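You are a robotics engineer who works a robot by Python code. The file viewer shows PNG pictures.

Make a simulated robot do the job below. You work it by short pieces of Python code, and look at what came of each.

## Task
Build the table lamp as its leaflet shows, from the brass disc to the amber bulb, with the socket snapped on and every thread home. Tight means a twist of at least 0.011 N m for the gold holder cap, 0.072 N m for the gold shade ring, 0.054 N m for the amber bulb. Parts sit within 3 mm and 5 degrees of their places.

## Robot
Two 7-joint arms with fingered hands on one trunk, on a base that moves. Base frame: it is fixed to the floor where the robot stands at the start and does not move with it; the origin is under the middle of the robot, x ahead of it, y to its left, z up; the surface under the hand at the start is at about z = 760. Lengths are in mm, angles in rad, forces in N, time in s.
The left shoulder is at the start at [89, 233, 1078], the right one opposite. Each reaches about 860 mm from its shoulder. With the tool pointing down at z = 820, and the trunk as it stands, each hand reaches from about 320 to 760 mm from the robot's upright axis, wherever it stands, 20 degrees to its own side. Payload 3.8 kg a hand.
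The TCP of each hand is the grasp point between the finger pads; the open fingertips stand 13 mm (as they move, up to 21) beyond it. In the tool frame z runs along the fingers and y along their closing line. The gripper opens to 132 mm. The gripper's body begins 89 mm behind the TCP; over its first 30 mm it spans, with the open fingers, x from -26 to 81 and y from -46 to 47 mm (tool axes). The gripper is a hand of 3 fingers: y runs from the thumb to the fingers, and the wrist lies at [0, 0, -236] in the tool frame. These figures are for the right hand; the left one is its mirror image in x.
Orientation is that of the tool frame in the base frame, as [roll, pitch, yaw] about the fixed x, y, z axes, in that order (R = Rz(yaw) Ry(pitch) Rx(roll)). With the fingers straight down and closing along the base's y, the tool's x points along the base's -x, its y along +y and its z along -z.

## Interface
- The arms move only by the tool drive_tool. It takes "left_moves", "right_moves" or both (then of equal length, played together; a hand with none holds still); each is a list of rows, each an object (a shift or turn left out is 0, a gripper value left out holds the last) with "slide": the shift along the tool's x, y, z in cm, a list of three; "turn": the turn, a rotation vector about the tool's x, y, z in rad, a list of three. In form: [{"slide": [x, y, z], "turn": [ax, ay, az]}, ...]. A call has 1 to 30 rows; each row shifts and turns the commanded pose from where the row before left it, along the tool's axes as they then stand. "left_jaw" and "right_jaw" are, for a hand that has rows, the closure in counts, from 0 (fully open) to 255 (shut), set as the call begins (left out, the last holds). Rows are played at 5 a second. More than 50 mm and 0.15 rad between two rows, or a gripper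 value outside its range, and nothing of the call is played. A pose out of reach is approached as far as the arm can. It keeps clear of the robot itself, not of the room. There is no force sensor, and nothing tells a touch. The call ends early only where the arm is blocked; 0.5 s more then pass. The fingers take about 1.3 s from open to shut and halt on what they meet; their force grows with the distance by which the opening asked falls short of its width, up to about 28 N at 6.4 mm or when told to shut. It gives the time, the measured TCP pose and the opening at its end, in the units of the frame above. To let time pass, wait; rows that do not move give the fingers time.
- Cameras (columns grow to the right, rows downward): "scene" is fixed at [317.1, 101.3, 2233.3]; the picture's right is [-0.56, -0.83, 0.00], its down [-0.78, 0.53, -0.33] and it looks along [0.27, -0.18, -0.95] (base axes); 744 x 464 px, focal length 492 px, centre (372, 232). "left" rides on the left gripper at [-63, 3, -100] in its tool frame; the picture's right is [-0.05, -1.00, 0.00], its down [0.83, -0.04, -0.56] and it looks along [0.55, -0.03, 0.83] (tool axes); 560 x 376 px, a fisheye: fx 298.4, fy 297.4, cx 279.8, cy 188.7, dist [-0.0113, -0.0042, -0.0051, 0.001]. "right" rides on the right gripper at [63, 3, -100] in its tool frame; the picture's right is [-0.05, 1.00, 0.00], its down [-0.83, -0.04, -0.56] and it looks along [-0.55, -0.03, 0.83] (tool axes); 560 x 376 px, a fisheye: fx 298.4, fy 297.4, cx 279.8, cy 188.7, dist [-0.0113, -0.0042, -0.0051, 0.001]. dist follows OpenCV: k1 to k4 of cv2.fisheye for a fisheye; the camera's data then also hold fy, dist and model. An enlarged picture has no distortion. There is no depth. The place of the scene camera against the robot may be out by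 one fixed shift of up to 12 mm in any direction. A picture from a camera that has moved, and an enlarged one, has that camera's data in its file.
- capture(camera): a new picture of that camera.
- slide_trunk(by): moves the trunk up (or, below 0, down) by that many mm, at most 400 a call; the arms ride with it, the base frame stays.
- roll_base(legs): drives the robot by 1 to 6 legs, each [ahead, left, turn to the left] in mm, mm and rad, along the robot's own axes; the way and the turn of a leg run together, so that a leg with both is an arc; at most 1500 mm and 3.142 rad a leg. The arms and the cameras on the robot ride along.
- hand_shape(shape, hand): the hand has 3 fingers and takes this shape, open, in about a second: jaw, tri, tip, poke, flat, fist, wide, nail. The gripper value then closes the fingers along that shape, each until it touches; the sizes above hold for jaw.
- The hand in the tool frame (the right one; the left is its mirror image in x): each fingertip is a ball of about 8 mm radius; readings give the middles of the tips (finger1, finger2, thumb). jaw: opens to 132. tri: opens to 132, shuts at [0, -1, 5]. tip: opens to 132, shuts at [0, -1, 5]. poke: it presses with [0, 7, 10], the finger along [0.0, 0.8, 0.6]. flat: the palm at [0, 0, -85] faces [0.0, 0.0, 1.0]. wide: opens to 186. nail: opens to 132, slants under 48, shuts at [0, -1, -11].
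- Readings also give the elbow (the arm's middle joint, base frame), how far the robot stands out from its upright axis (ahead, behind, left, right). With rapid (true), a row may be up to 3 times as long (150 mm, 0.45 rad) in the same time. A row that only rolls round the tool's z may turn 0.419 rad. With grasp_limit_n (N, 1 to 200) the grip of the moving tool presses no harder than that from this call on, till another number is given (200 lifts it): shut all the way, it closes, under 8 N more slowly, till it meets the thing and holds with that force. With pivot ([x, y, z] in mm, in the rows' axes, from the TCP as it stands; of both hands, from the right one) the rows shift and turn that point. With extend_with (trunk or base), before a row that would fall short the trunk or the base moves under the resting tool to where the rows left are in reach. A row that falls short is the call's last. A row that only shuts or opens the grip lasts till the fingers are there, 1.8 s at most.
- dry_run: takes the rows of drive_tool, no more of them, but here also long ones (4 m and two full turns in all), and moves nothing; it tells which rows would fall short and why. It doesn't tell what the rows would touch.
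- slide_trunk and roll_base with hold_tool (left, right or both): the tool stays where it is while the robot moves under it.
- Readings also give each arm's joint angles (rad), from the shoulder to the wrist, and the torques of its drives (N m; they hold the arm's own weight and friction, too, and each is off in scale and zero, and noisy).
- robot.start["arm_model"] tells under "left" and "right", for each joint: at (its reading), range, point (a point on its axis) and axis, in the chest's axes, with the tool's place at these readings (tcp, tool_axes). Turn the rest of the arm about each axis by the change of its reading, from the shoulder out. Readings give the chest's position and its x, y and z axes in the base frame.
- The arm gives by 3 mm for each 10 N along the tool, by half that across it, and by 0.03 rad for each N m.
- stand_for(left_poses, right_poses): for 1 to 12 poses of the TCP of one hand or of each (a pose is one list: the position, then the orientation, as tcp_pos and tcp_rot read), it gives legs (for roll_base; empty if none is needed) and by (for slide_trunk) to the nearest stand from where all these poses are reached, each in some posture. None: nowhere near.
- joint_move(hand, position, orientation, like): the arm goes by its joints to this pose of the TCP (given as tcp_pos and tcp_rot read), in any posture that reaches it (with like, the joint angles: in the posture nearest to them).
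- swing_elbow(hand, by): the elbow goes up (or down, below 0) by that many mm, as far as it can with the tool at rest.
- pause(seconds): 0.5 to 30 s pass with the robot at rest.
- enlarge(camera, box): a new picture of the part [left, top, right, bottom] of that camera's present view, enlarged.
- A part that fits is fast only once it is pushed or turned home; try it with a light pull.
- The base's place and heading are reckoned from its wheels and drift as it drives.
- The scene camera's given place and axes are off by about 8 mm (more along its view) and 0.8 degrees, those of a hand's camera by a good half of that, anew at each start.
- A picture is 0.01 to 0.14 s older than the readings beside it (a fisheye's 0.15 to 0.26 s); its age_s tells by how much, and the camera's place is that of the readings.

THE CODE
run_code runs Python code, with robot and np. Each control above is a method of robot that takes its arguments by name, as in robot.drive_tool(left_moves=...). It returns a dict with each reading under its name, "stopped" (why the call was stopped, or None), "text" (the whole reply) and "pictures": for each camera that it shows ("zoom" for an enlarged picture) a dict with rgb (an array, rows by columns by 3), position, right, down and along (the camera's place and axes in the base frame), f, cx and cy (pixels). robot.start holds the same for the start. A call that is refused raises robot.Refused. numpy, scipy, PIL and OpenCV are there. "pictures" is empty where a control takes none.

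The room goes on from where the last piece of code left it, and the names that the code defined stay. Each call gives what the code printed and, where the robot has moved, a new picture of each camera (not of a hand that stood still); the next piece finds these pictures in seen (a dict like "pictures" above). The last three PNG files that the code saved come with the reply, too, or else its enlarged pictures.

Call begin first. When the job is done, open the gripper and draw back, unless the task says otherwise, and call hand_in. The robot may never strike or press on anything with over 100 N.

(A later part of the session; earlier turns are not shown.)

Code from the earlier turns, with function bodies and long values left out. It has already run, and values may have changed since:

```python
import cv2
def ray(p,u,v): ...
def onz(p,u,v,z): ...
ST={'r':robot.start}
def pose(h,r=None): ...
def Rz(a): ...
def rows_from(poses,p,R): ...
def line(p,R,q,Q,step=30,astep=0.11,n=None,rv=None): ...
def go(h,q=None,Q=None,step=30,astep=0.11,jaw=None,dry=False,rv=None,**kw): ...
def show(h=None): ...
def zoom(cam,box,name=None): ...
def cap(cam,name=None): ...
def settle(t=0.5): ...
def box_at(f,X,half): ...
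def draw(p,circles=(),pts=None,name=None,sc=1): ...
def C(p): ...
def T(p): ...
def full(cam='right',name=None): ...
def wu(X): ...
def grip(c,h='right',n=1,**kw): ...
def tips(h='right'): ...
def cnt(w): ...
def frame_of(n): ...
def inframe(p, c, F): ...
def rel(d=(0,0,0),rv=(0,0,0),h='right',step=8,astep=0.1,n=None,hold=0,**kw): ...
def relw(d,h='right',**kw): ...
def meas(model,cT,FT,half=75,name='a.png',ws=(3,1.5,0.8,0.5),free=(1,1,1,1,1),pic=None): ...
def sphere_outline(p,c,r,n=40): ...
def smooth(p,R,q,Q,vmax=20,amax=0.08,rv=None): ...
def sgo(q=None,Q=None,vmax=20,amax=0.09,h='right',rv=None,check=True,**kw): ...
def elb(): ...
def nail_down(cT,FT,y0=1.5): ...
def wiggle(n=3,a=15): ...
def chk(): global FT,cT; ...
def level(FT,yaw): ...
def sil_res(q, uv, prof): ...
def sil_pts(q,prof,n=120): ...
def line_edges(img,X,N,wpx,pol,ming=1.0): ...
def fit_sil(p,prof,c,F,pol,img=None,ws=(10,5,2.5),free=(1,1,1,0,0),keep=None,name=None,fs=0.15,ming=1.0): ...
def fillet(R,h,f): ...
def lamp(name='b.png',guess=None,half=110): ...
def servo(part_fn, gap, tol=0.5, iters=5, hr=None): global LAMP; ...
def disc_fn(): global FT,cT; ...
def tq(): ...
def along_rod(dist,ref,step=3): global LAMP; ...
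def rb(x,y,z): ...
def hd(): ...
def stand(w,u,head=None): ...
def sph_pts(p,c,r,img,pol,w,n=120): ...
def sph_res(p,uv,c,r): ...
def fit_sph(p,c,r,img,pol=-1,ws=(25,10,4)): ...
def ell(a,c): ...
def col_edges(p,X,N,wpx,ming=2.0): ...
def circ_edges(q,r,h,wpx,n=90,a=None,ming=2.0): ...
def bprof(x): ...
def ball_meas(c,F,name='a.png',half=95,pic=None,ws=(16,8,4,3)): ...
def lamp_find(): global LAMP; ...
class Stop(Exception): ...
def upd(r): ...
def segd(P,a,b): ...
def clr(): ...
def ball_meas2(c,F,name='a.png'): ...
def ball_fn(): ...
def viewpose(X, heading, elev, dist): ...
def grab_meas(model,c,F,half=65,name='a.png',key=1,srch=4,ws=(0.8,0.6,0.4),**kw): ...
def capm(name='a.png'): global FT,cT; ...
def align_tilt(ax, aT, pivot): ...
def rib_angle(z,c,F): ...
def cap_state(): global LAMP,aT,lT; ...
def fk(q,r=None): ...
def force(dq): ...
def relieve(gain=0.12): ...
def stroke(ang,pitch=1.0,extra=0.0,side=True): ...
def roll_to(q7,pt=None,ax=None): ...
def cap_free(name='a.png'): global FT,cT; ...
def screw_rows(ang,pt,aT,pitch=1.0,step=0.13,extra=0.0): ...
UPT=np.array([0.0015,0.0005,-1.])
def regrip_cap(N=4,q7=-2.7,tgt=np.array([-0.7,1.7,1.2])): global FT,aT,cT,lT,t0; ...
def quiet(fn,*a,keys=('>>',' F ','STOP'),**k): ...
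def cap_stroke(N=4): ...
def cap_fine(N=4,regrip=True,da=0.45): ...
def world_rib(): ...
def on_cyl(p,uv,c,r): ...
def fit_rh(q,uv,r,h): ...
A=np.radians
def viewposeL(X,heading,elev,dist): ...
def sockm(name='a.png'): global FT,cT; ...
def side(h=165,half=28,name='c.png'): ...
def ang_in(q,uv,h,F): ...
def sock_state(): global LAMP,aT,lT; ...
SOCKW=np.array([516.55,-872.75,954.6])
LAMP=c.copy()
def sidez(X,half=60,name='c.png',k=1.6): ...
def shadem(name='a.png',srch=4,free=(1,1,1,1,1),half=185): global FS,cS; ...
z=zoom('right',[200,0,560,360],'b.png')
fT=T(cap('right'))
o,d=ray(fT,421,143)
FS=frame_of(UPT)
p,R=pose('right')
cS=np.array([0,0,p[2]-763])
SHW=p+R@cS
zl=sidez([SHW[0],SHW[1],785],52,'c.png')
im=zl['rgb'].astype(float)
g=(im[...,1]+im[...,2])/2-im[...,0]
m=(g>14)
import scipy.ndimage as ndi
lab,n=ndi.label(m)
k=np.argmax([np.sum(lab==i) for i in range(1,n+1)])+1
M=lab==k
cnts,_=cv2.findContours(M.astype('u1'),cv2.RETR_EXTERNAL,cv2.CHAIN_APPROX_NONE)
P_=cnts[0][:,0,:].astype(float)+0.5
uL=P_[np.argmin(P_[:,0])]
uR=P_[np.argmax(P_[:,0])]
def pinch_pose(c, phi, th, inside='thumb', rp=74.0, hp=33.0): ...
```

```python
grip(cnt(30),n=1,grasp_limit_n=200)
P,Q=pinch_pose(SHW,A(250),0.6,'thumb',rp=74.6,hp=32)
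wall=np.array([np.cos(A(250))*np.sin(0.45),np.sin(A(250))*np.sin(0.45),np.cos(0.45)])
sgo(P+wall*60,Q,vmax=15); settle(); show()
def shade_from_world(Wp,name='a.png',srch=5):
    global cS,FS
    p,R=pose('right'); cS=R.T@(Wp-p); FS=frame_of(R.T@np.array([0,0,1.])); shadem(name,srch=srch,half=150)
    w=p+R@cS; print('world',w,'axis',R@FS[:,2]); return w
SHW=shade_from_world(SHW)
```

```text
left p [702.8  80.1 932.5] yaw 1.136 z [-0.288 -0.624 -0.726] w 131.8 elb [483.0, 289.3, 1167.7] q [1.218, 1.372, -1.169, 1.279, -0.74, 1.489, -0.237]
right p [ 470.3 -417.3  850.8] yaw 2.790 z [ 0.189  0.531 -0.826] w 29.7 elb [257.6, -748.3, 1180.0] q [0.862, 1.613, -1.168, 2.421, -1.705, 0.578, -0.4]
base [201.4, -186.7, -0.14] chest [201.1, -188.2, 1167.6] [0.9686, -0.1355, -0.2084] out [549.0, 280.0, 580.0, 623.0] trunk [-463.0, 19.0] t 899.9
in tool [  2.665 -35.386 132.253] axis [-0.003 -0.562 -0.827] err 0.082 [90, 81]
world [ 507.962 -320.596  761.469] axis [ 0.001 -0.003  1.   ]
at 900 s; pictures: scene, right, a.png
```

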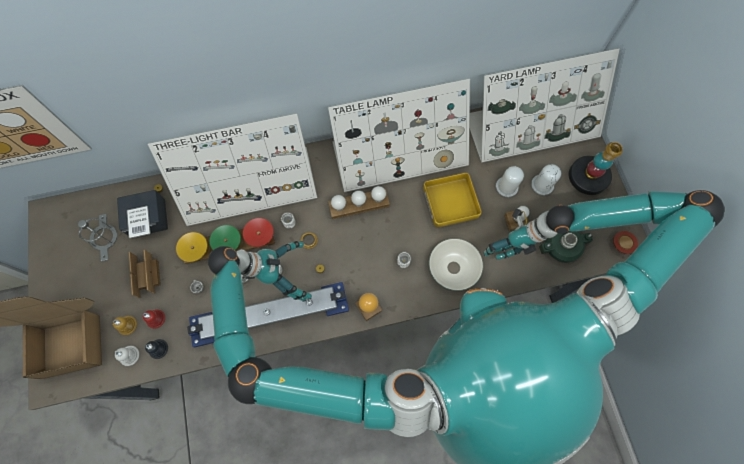

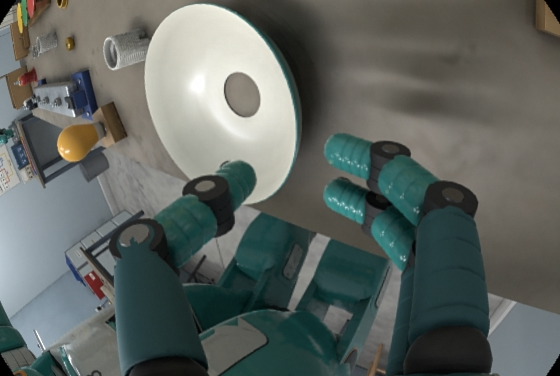

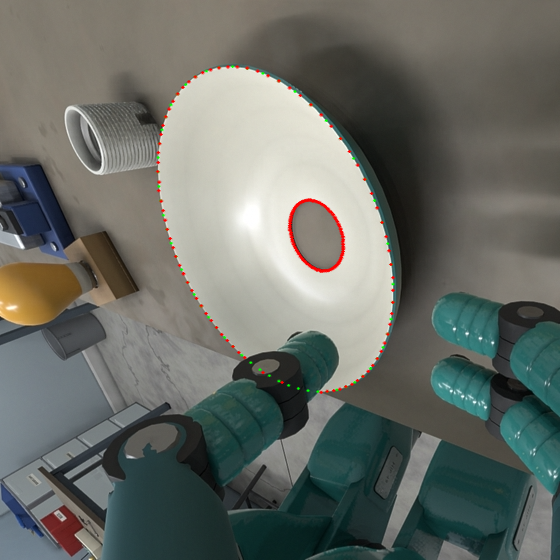

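```python
P,Q=pinch_pose(SHW,A(250),0.6,'thumb',rp=74.6,hp=32)
P=P-Q@np.array([-0.5,1.0,0])
sgo(P+wall*25,Q,vmax=8); settle(); SHW=shade_from_world(SHW)
P,Q=pinch_pose(SHW,A(250),0.6,'thumb',rp=74.6,hp=32); P=P-Q@np.array([-0.5,1.0,0])
sgo(P,Q,vmax=5); settle(); SHW=shade_from_world(SHW); t0=tq()
grip(cnt(8),n=2,grasp_limit_n=25); print(tips())
grip(255,n=2,grasp_limit_n=25); settle(); print(tips(),ST['r']['right_grip_width']); shadem(half=160)
relw([0,0,10],step=3); settle(); shadem('b.png',half=160,srch=8); p,R=pose('right'); print(p+R@cS,R@FS[:,2],tips())
zl=sidez([SHW[0],SHW[1],800],52,'c.png')
```

```text
in tool [ -1.629 -37.005  98.071] axis [ 0.004 -0.561 -0.828] err 0.077 [90, 80]
world [ 507.224 -321.058  761.553] axis [-0.001 -0.     1.   ]
in tool [ -0.484 -42.654  74.695] axis [ 0.001 -0.567 -0.823] err 0.084 [90, 81]
world [ 507.933 -322.14   762.446] axis [-0.002 -0.003  1.   ]
[[ 11.7  11.8   4.6]
 [-11.3  12.3   5.1]
 [  0.4 -12.8   4.3]]
[[ 12.9   6.5   4.8]
 [-11.8   6.6   4.8]
 [  0.2  -6.6   2.9]] 0.0
in tool [ -0.628 -40.631  72.098] axis [ 0.007 -0.572 -0.821] err 0.105 [90, 78]
in tool [ -0.895 -37.759  73.872] axis [ 0.012 -0.601 -0.799] err 0.124 [90, 61]
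[ 505.971 -324.23   770.211] [0.024 0.035 0.999] [[ 12.9   6.5   4.8]
 [-11.8   6.6   4.8]
 [  0.2  -6.6   2.9]]
at 909 s; pictures: scene, right, a.png, b.png, c.png
```

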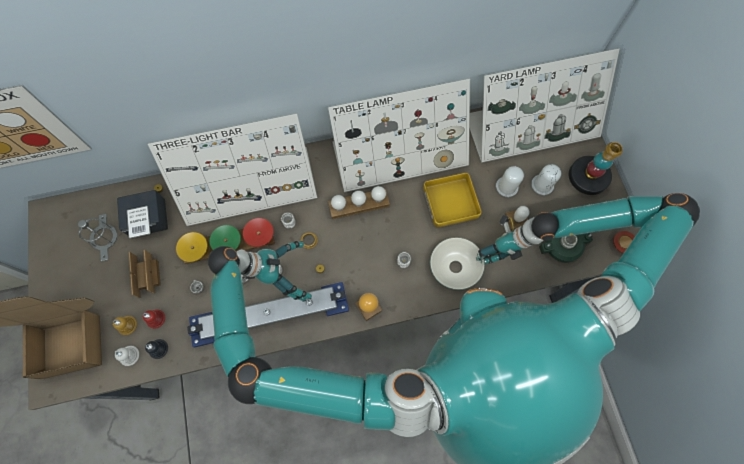

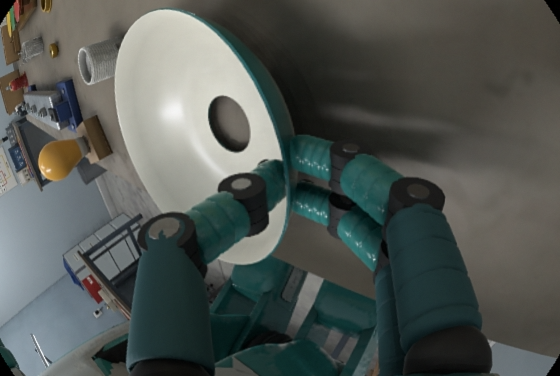

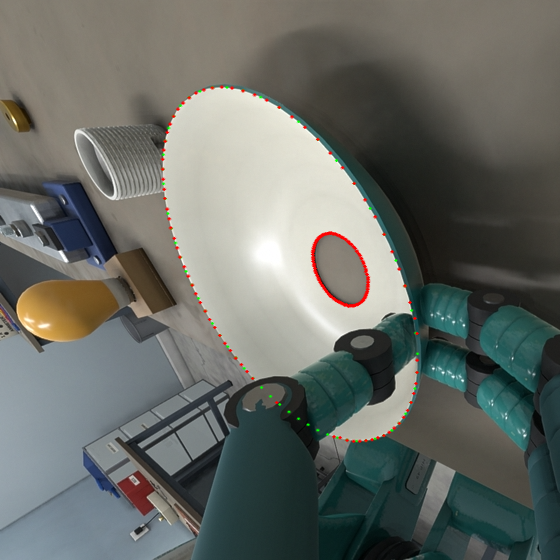

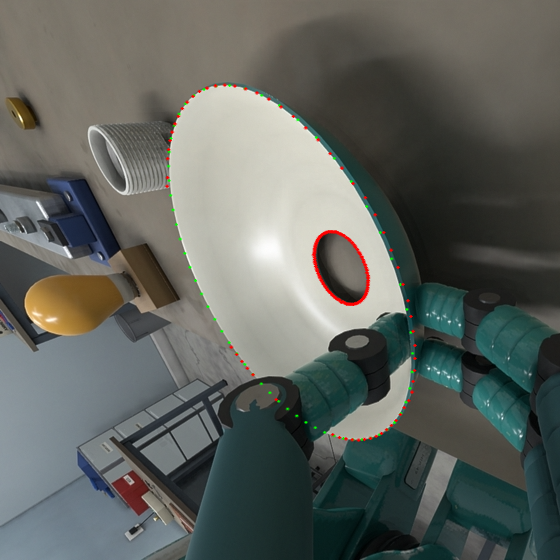

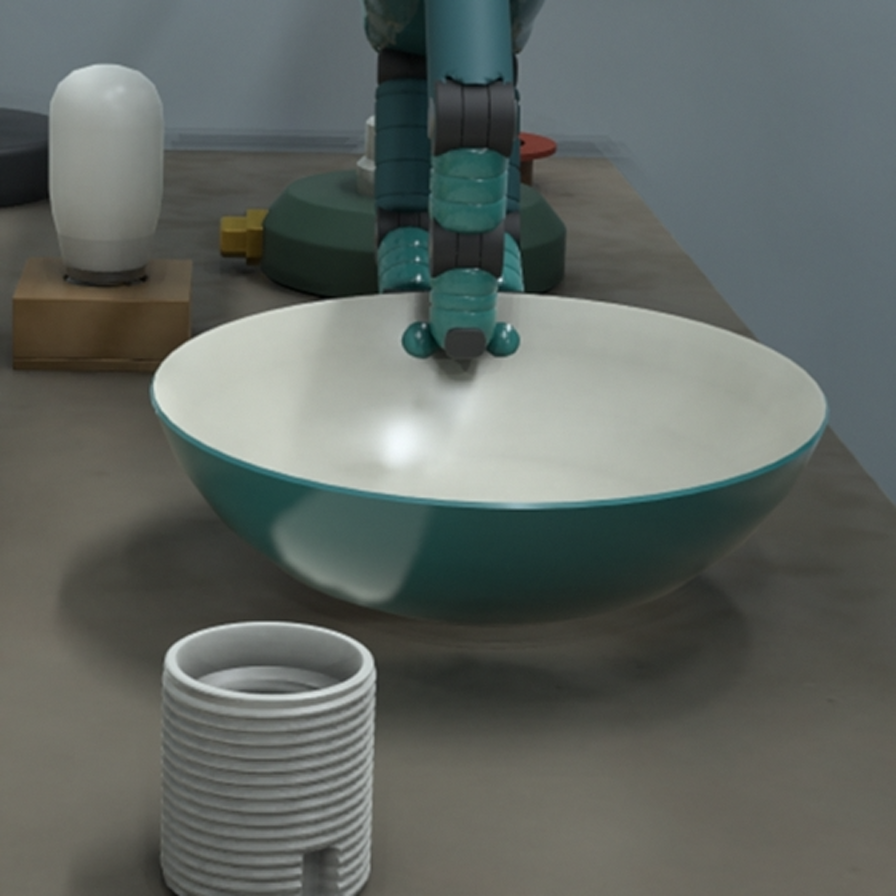

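```python
SH2=[(20.1,0,1,None),(79.0,43,-1,None)]
def rep(name='a.png'):
    shadem(name,half=160,srch=3); p,R=pose('right'); print('   world',p+R@cS,R@FS[:,2],tips()[:,1])
settle(10); rep(); wiggle(4,10); rep(); settle(20); rep(); wiggle(4,10); settle(10); rep()
```

```text
in tool [ -0.856 -37.763  73.785] axis [ 0.009 -0.605 -0.796] err 0.103 [90, 78]
   world [ 505.991 -324.287  770.186] [0.022 0.041 0.999] [ 6.5  6.6 -6.6]
in tool [ -0.499 -36.557  74.597] axis [-0.001 -0.618 -0.786] err 0.112 [90, 76]
   world [ 506.548 -321.581  771.669] [0.018 0.054 0.998] [ 6.5  5.7 -6.6]
in tool [ -0.49  -36.581  74.529] axis [-0.001 -0.618 -0.786] err 0.121 [90, 76]
   world [ 506.551 -321.702  771.739] [0.018 0.054 0.998] [ 6.5  5.7 -6.6]
in tool [ -0.544 -36.196  74.884] axis [ 0.    -0.622 -0.783] err 0.100 [90, 76]
   world [ 509.318 -318.086  773.365] [0.023 0.063 0.998] [ 6.5  5.9 -6.6]
at 958 s; pictures: scene, right, a.png
```

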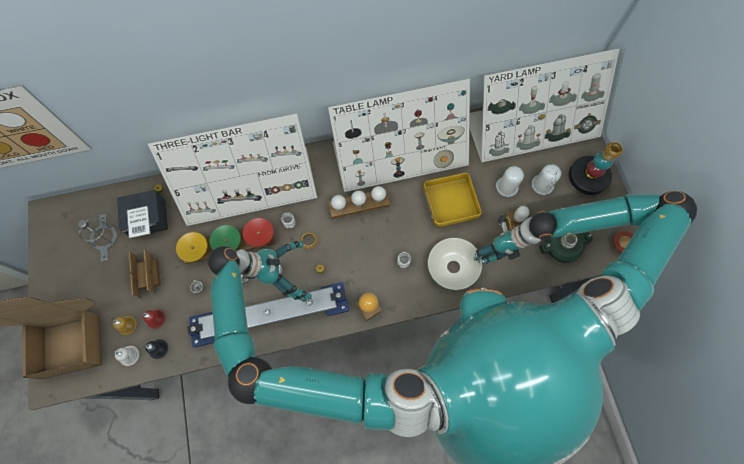

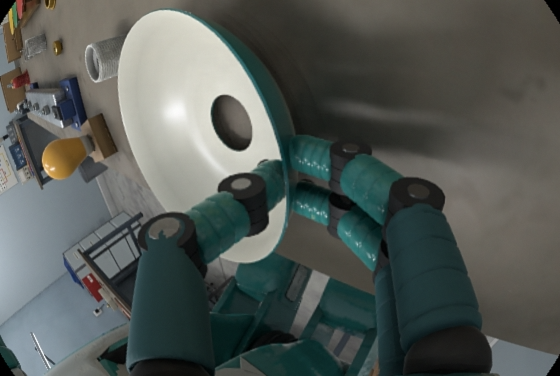

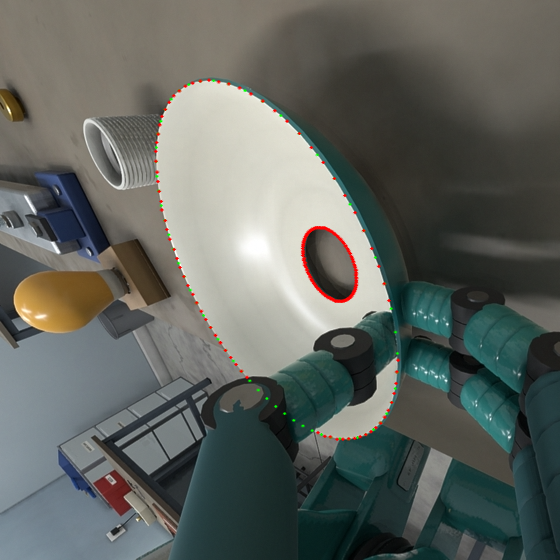

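```python
def shade_pose(c,phi):
    a=FS[:,2]; o=-cS-a*(-cS@a); o/=np.linalg.norm(o); G=np.stack([o,np.cross(a,o),a],1)
    Q=Rz(phi)@G.T; return np.array(c,float)-Q@cS,Q
WP=[([520,-318,835],262),([590,-335,910],262),([650,-500,970],225),([600,-690,1000],182),([530,-850,1000],137)]
p,R=pose('right'); ps=[]; p_,R_=p,R
for c_,ph in WP:
    P,Q=shade_pose(c_,A(ph)); ps+=line(p_,R_,P,Q,n=5); p_,R_=P,Q
print(robot.dry_run(right_moves=rows_from(ps,p,R))['text'])
```

```text
every row is in reach
right fingertips at the last pose, as now bent (base frame): [[462.0, -809.0, 1028.0], [478.0, -791.0, 1029.0], [477.0, -806.0, 1038.0]]
at 958 s; pictures: scene
```

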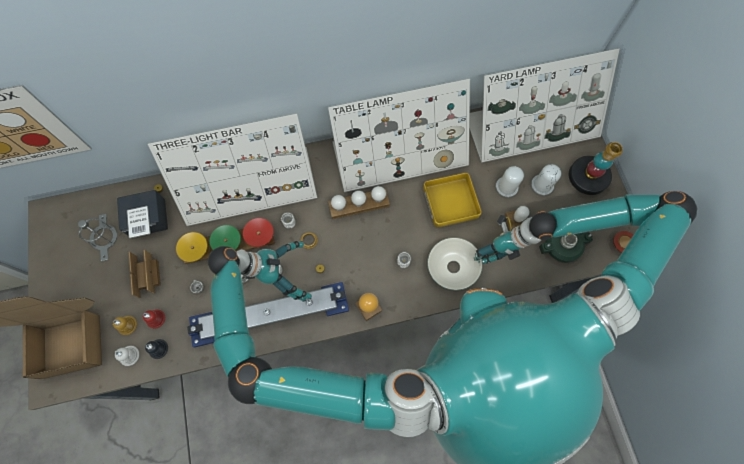

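```python
for c_,ph in WP:
    P,Q=shade_pose(c_,A(ph)); sgo(P,Q,vmax=12,amax=0.05); settle()
    old=cS.copy(); rep(); r=ST['r']; print('   elbow',wu(np.array(r['right_elbow'])),r['right_joint angles'])
    if np.linalg.norm(cS-old)>3: print('moved in grip'); break
```

```text
in tool [ -0.577 -35.932  75.135] axis [ 0.    -0.625 -0.78 ] err 0.108 [90, 76]
   world [ 519.539 -320.742  834.468] [0.005 0.004 1.   ] [ 6.5  5.9 -6.6]
   elbow [ 541.835 -585.01 ] [0.998, 1.492, -1.166, 2.253, -1.344, 0.689, -0.799]
in tool [ -0.537 -35.813  75.173] axis [-0.    -0.626 -0.78 ] err 0.099 [90, 77]
   world [ 588.92  -335.448  909.008] [-0.006  0.001  1.   ] [ 6.5  5.9 -6.6]
   elbow [ 565.769 -569.267] [1.152, 1.443, -1.037, 2.051, -1.108, 0.923, -0.892]
in tool [ -0.688 -35.529  75.423] axis [ 0.005 -0.63  -0.777] err 0.086 [90, 76]
   world [ 650.114 -498.246  969.485] [0.002 0.002 1.   ] [ 6.5  5.9 -6.6]
   elbow [ 469.435 -617.046] [1.059, 1.864, -0.969, 2.084, -1.012, 0.712, -0.586]
in tool [ -0.587 -35.165  75.609] axis [ 0.005 -0.633 -0.774] err 0.110 [90, 69]
   world [ 600.208 -689.613  998.666] [ 0.009 -0.007  1.   ] [ 6.5  5.9 -6.6]
   elbow [ 348.608 -590.593] [0.901, 2.365, -1.066, 2.248, -1.112, 0.367, -0.017]
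in tool [ -0.573 -35.058  75.676] axis [ 0.007 -0.634 -0.773] err 0.084 [90, 67]
   world [ 529.878 -848.852 1003.143] [-0.003  0.004  1.   ] [ 6.5  5.9 -6.6]
   elbow [ 344.084 -576.053] [0.815, 2.433, -1.04, 2.276, -1.932, 0.599, 1.363]
at 980 s; pictures: scene, right, a.png
```

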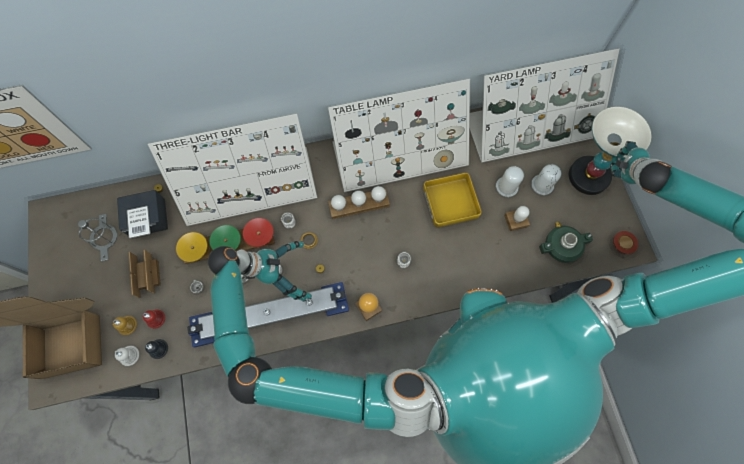

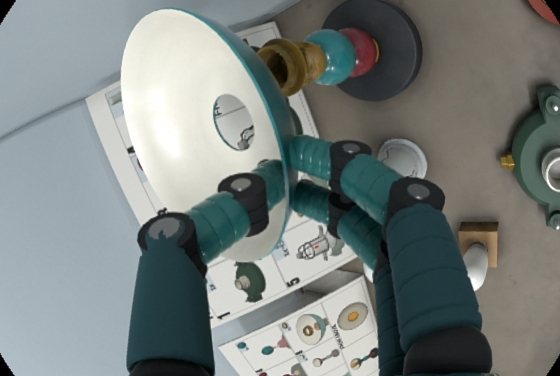

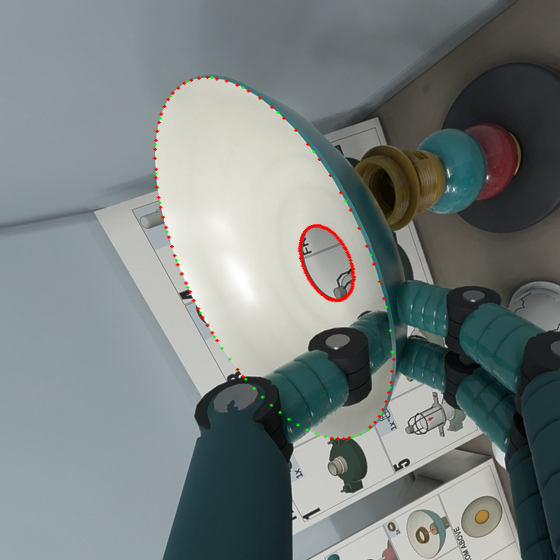

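```python
relw([0,0,90],h='left',step=15)
P,Q=viewposeL([516,-874,935],np.radians(-97),0.2,560); sgo(P,Q,h='left',vmax=25); settle()
c,lT,aT=lamp('b.png',half=75); print('socket top in tool',lT+aT*194.5,'hole',cS,'diff',lT+aT*194.5-cS)
p,R=pose('right'); print('world diff',R@(lT+aT*194.5-cS),'by arm',SOCKW-(p+R@cS))
zl=sidez(LAMP+[0,0,215],55)
```

```text
lamp [ 517.477 -873.492  759.854] err 0.051 n 101 | tip in tool [ 24.386  23.784 157.807] axis [ 0.007 -0.638 -0.77 ]
socket top in tool [ 24.754  -9.813 117.284] hole [ -0.573 -35.058  75.676] diff [25.327 25.245 41.607]
world diff [-12.401 -23.627 -47.936] by arm [-13.328 -23.398 -48.143]
at 989 s; pictures: scene, left, b.png, c.png
```

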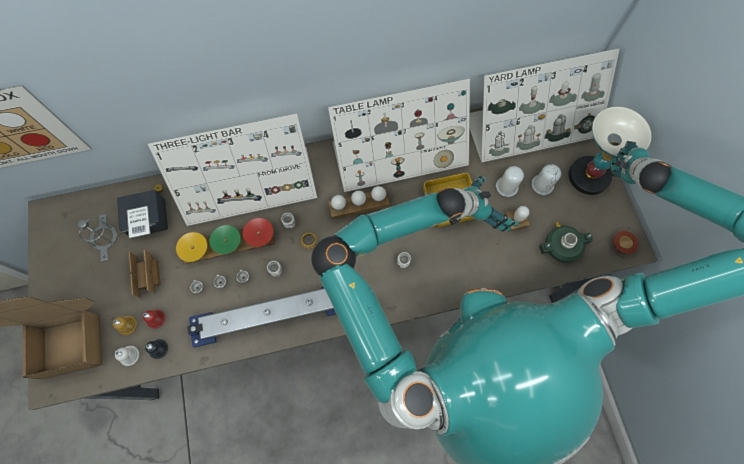

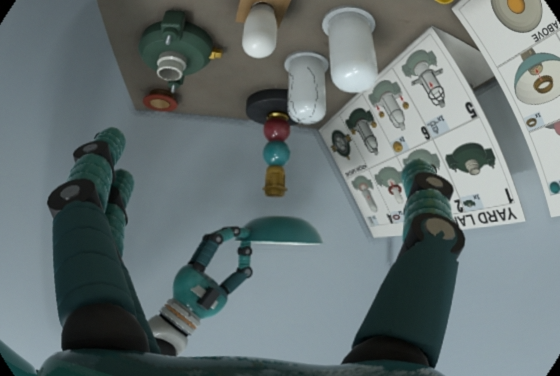

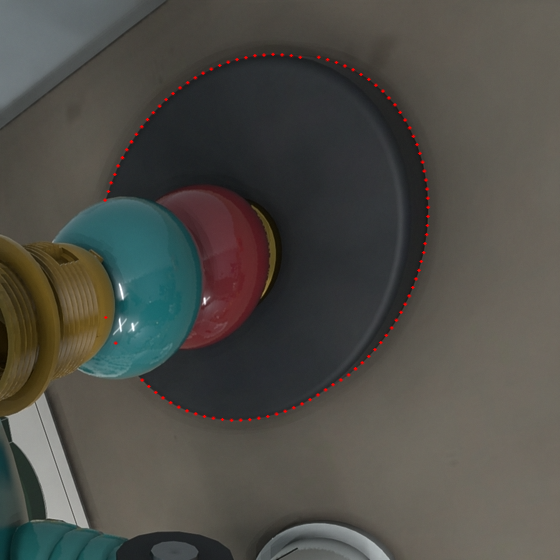

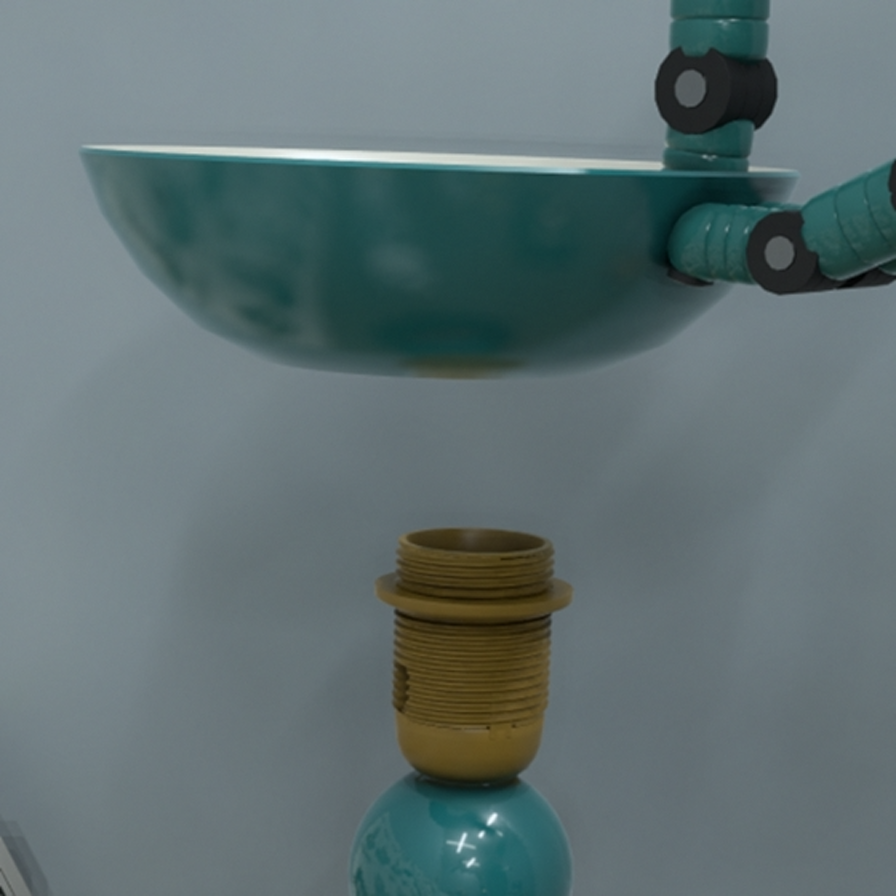

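```python
HS=194.5
def shade_off(name='a.png'):
    global lT,aT
    shadem(name,half=160,srch=2); c,lT,aT=lamp('b.png',half=85)
    d=lT+aT*HS-cS; lat=d-aT*(d@aT); R=pose('right')[1]
    print('   lat(world)',R@lat,'hole above top %.2f'%(-d@aT),'tilt',np.cross(FS[:,2],aT)); return lat,-d@aT
lat,g=shade_off()
rel(lat-aT*(g-25),step=5); settle(); lat,g=shade_off()
rel(lat-aT*(g-7),step=4); settle(); lat,g=shade_off()
t0=tq()
zl=sidez(LAMP+[0,0,200],40)
f=T(cap('right')); z=zoom('right',box_at(f,cS,40)); q=T(z)
draw(inframe(q,lT,frame_of(aT)),[([0,0,HS],16.85),([0,0,HS],18.4)],name='a.png');
```

```text
in tool [ -0.639 -35.033  75.874] axis [ 0.007 -0.635 -0.773] err 0.100 [90, 66]
lamp [ 517.483 -873.499  759.842] err 0.051 n 97 | tip in tool [ 24.387  23.784 157.823] axis [ 0.007 -0.638 -0.77 ]
   lat(world) [-12.496 -23.56    0.029] hole above top 47.81 tilt [-0.004  0.    -0.   ]
in tool [ -0.625 -34.968  75.607] axis [ 0.008 -0.636 -0.772] err 0.119 [90, 68]
lamp [ 518.2   -874.082  759.605] err 0.055 n 101 | tip in tool [ -2.21   13.575 136.468] axis [ 0.007 -0.638 -0.77 ]
   lat(world) [ 1.713 -0.233  0.001] hole above top 25.20 tilt [-0.003  0.001 -0.001]
in tool [ -0.621 -34.968  75.801] axis [ 0.008 -0.636 -0.772] err 0.120 [90, 71]
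lamp [ 518.397 -873.168  759.658] err 0.048 n 100 | tip in tool [ -0.702   3.508 121.028] axis [ 0.007 -0.639 -0.769]
   lat(world) [-0.755  0.252  0.   ] hole above top 6.73 tilt [-0.004  0.001 -0.001]
at 994 s; pictures: scene, right, b.png, c.png, a.png
```

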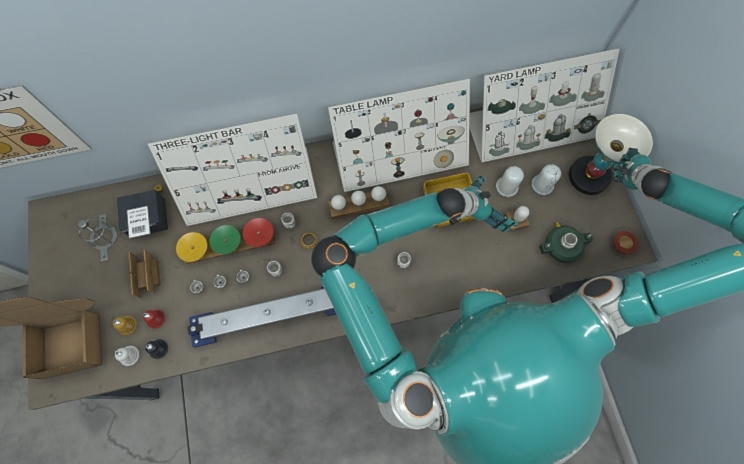

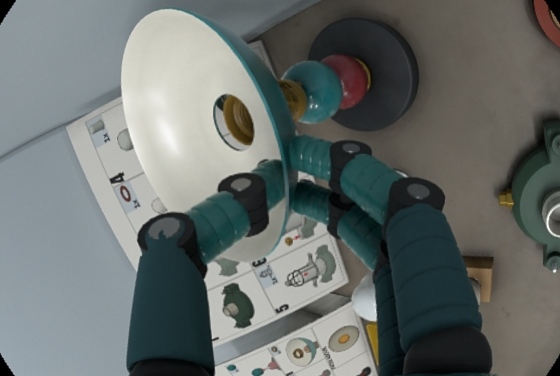

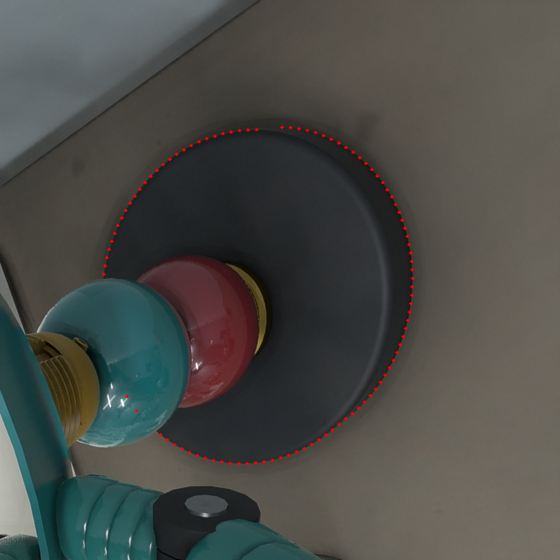

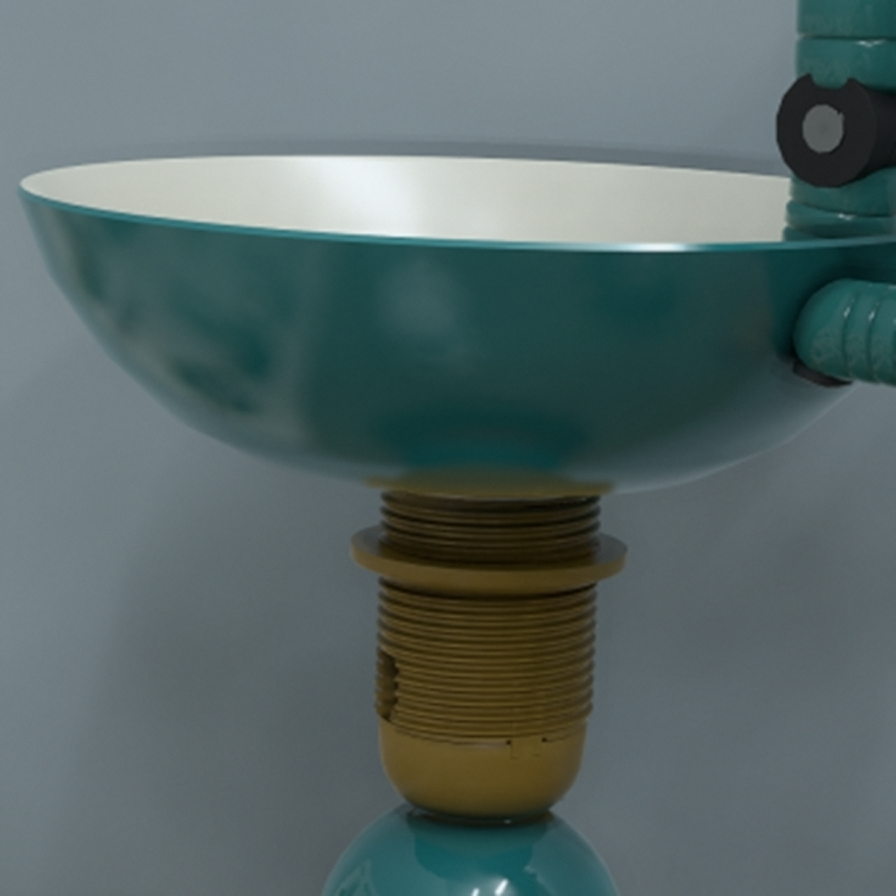

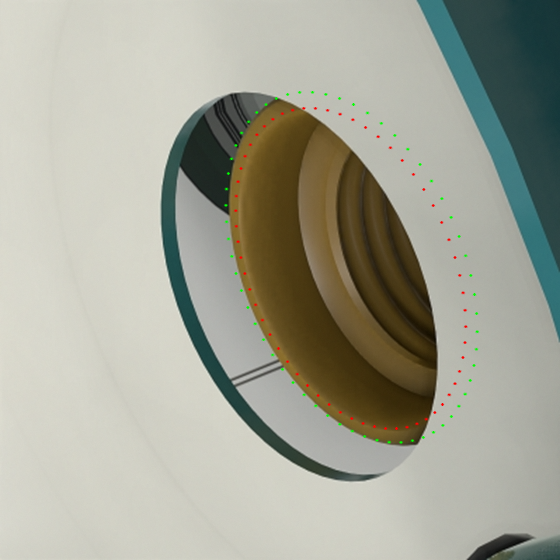

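```python
def holepic(name='a.png'):
    f=T(cap('right')); z=zoom('right',box_at(f,cS,40)); q=T(z)
    draw(inframe(q,lT,frame_of(aT)),[([0,0,HS],16.85),([0,0,HS],18.4)],name=name); return q
rel(lat*0.7-aT*4,step=2); settle(); lat,g=shade_off(); print(force(tq()-t0))
rel(lat*0.7-aT*4,step=2); settle(); lat,g=shade_off(); print(force(tq()-t0))
zl=sidez(LAMP+[0,0,200],40); q=holepic()
```

```text
in tool [ -0.62  -35.     75.903] axis [ 0.008 -0.635 -0.772] err 0.134 [90, 72]
lamp [ 518.022 -873.965  759.402] err 0.054 n 103 | tip in tool [ -1.264  -0.081 118.946] axis [ 0.007 -0.638 -0.77 ]
   lat(world) [ 0.599 -0.219  0.   ] hole above top 2.78 tilt [-0.004  0.    -0.   ]
(array([ 0.107, -0.159, -0.293]), np.float64(0.010000000000000009))
in tool [ -0.624 -35.022  75.889] axis [ 0.008 -0.635 -0.772] err 0.120 [90, 72]
lamp [ 517.744 -873.915  759.902] err 0.047 n 101 | tip in tool [ -0.132  -2.528 116.106] axis [ 0.006 -0.638 -0.77 ]
   lat(world) [-0.069 -1.035  0.002] hole above top -0.95 tilt [-0.004  0.001 -0.001]
(array([-0.802,  0.615,  1.107]), np.float64(0.0))
at 997 s; pictures: scene, right, b.png, c.png, a.png
```

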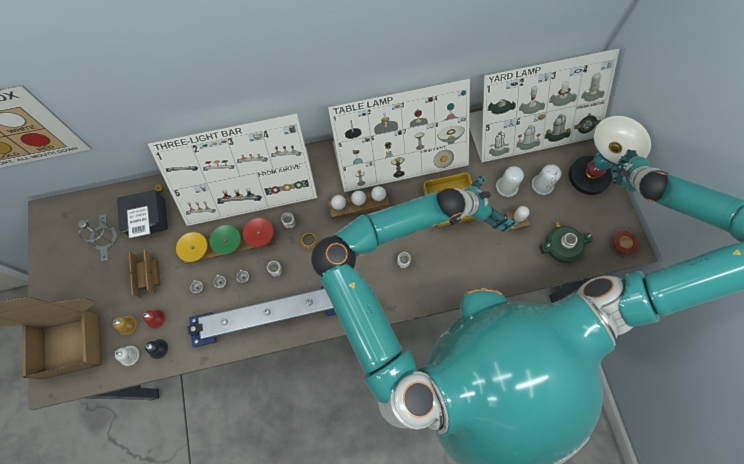

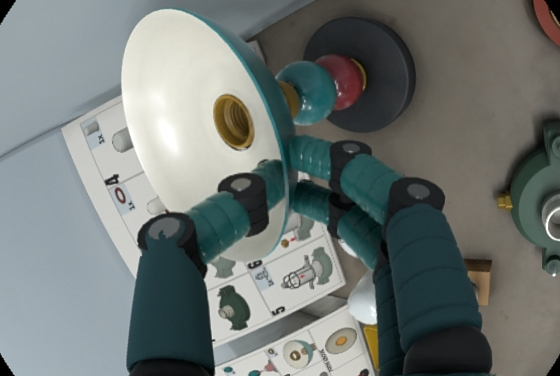

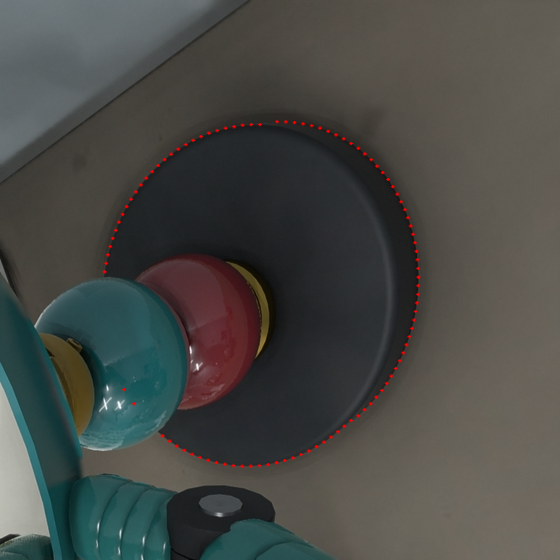

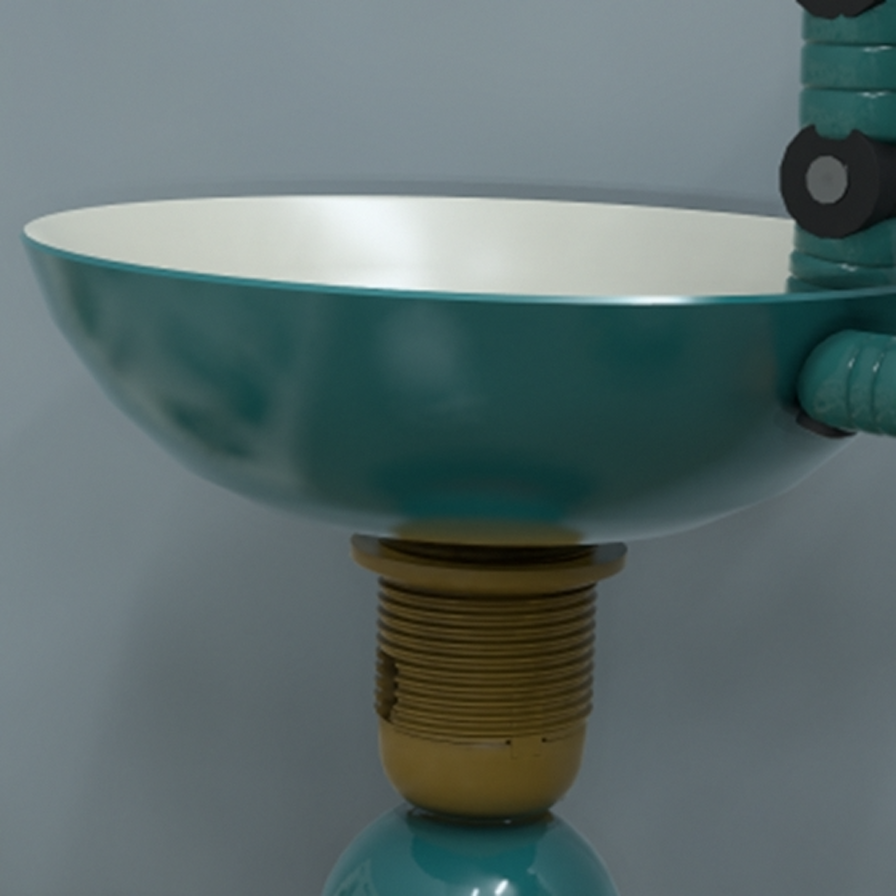

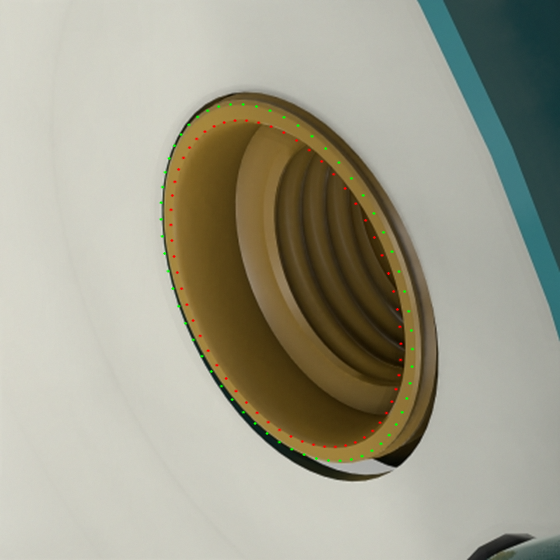

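```python
for k in range(5):
    rel(lat*0.5-aT*2.6,step=1.5); settle(); lat,g=shade_off(); print(force(tq()-t0))
    if FS[1,2]>-0.62 or g<-10.3: break
zl=sidez(LAMP+[0,0,200],40); q=holepic()
```

```text
in tool [ -0.635 -34.933  75.562] axis [ 0.008 -0.635 -0.772] err 0.185 [90, 72]
lamp [ 518.205 -873.997  759.962] err 0.045 n 101 | tip in tool [ -1.288  -4.271 113.434] axis [ 0.006 -0.639 -0.769]
   lat(world) [ 0.692 -0.156 -0.   ] hole above top -3.91 tilt [-0.004  0.002 -0.002]
(array([-0.479,  0.181,  0.382]), np.float64(-0.01999999999999999))
in tool [ -0.619 -34.891  75.639] axis [ 0.009 -0.636 -0.771] err 0.174 [80, 71]
lamp [ 518.554 -873.3    759.707] err 0.051 n 101 | tip in tool [ -1.366  -5.572 111.515] axis [ 0.007 -0.639 -0.769]
   lat(world) [0.538 0.047 0.   ] hole above top -6.31 tilt [-0.003  0.001 -0.001]
(array([-1.158,  0.724,  1.272]), np.float64(-0.01999999999999999))
in tool [ -0.962 -34.609  75.802] axis [ 0.009 -0.639 -0.769] err 0.150 [76, 70]
lamp [ 517.989 -873.958  759.748] err 0.053 n 101 | tip in tool [ -1.382  -6.399 109.792] axis [ 0.007 -0.638 -0.77 ]
   lat(world) [0.058 0.083 0.   ] hole above top -8.47 tilt [ 0.001  0.002 -0.001]
(array([ 0.034, -0.395,  0.438]), np.float64(-0.009999999999999981))
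in tool [ -0.771 -36.637  74.657] axis [ 0.007 -0.617 -0.787] err 0.118 [74, 72]
lamp [ 518.573 -874.38   759.219] err 0.047 n 102 | tip in tool [ -1.214  -7.967 108.978] axis [ 0.007 -0.64  -0.769]
   lat(world) [0.028 0.158 0.   ] hole above top -7.92 tilt [-0.029  0.    -0.   ]
(array([ 1.123, -1.297, -0.998]), np.float64(0.010000000000000009))
at 1001 s; pictures: scene, right, b.png, c.png, a.png
```

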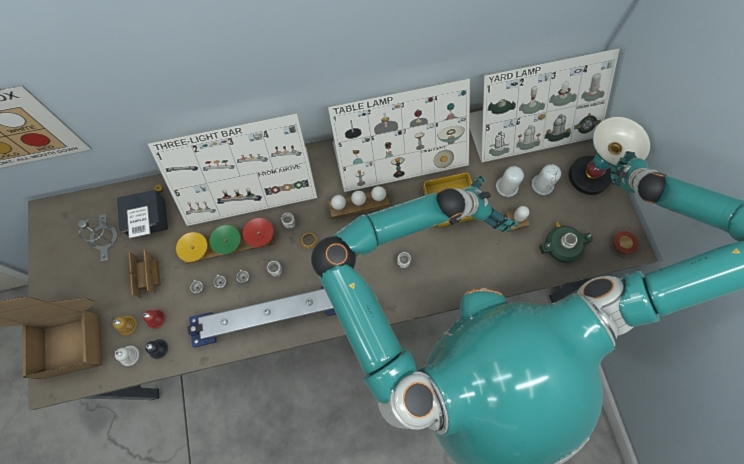

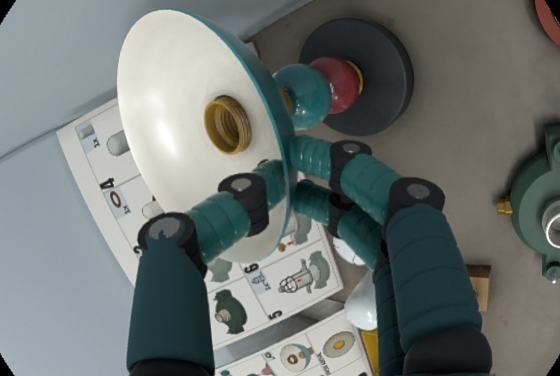

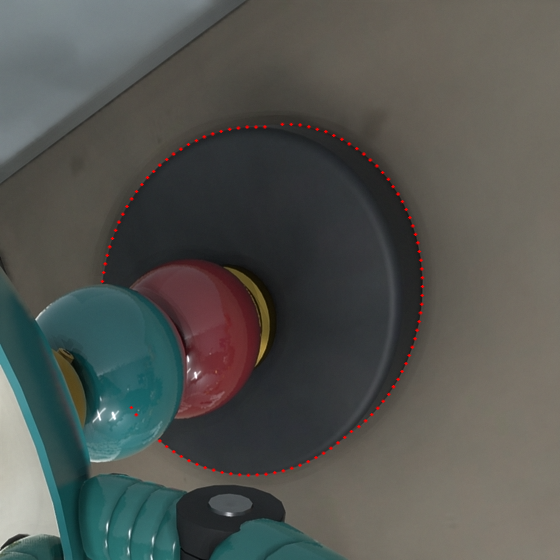

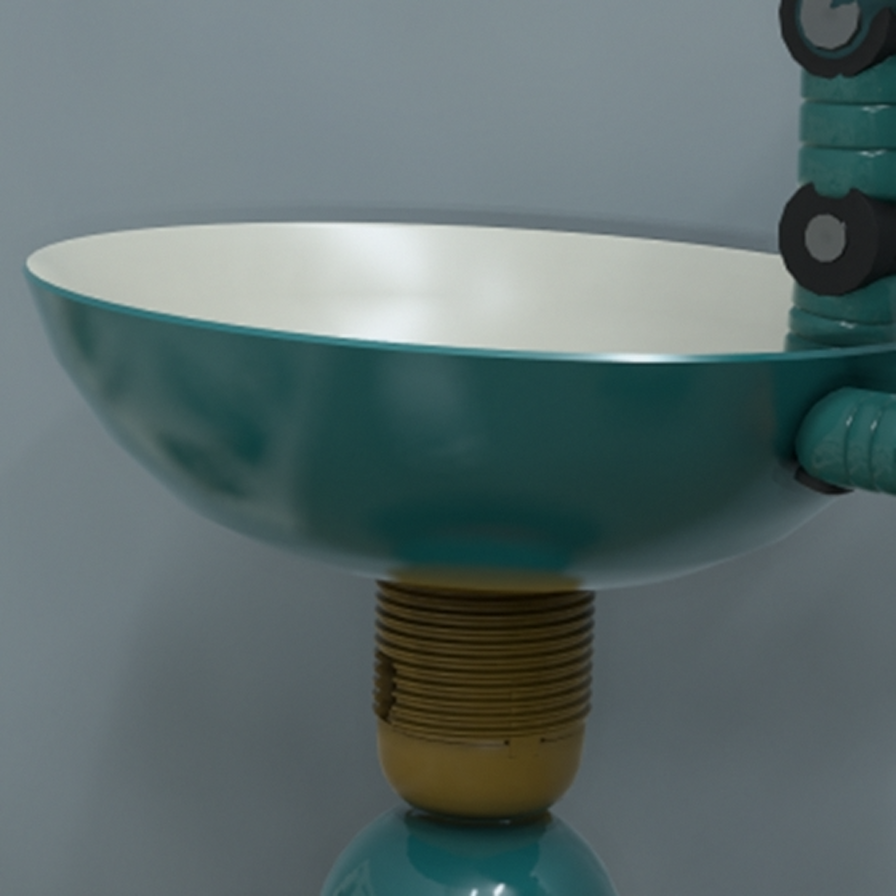

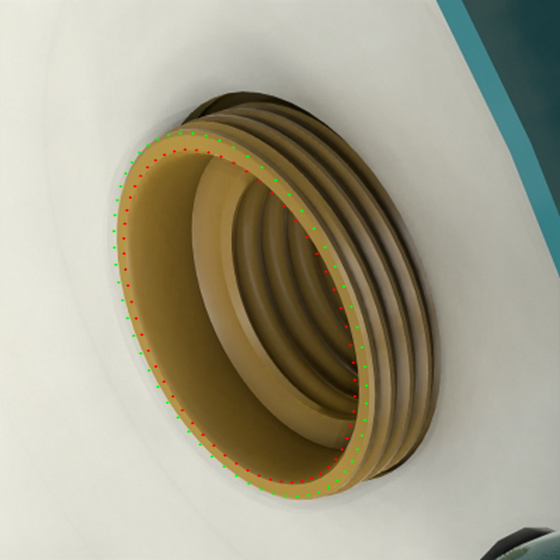

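```python
rel(aT*1.5,step=1.5); settle(); lat,g=shade_off()
grip(cnt(6),n=2); grip(cnt(16),n=2); grip(cnt(30),n=2); settle(); print(tips()); lat,g=shade_off()
o=np.array([np.cos(A(137)),np.sin(A(137)),0]); wall=o*np.sin(0.45)+[0,0,np.cos(0.45)]
relw(wall*50,step=5); settle()
zl=sidez(LAMP+[0,0,200],55)
```

```text
in tool [ -0.859 -35.857  75.076] axis [ 0.009 -0.626 -0.78 ] err 0.138 [76, 73]
lamp [ 517.912 -873.692  758.872] err 0.045 n 103 | tip in tool [ -1.258  -7.304 109.275] axis [ 0.007 -0.639 -0.77 ]
   lat(world) [-0.04   0.151 -0.   ] hole above top -8.09 tilt [-0.017  0.002 -0.002]
[[ 11.6  23.    5. ]
 [-12.5  23.7   5. ]
 [ -0.5 -24.3   4.3]]
in tool [ -1.64  -35.722  74.149] axis [ 0.009 -0.632 -0.775] err 0.158 [71, 77]
lamp [ 517.544 -873.35   760.379] err 0.061 n 95 | tip in tool [ -2.164  -7.752 108.273] axis [ 0.009 -0.633 -0.774]
   lat(world) [ 0.041  0.155 -0.   ] hole above top -8.52 tilt [-0. -0.  0.]
at 1009 s; pictures: scene, right, a.png, b.png, c.png
```

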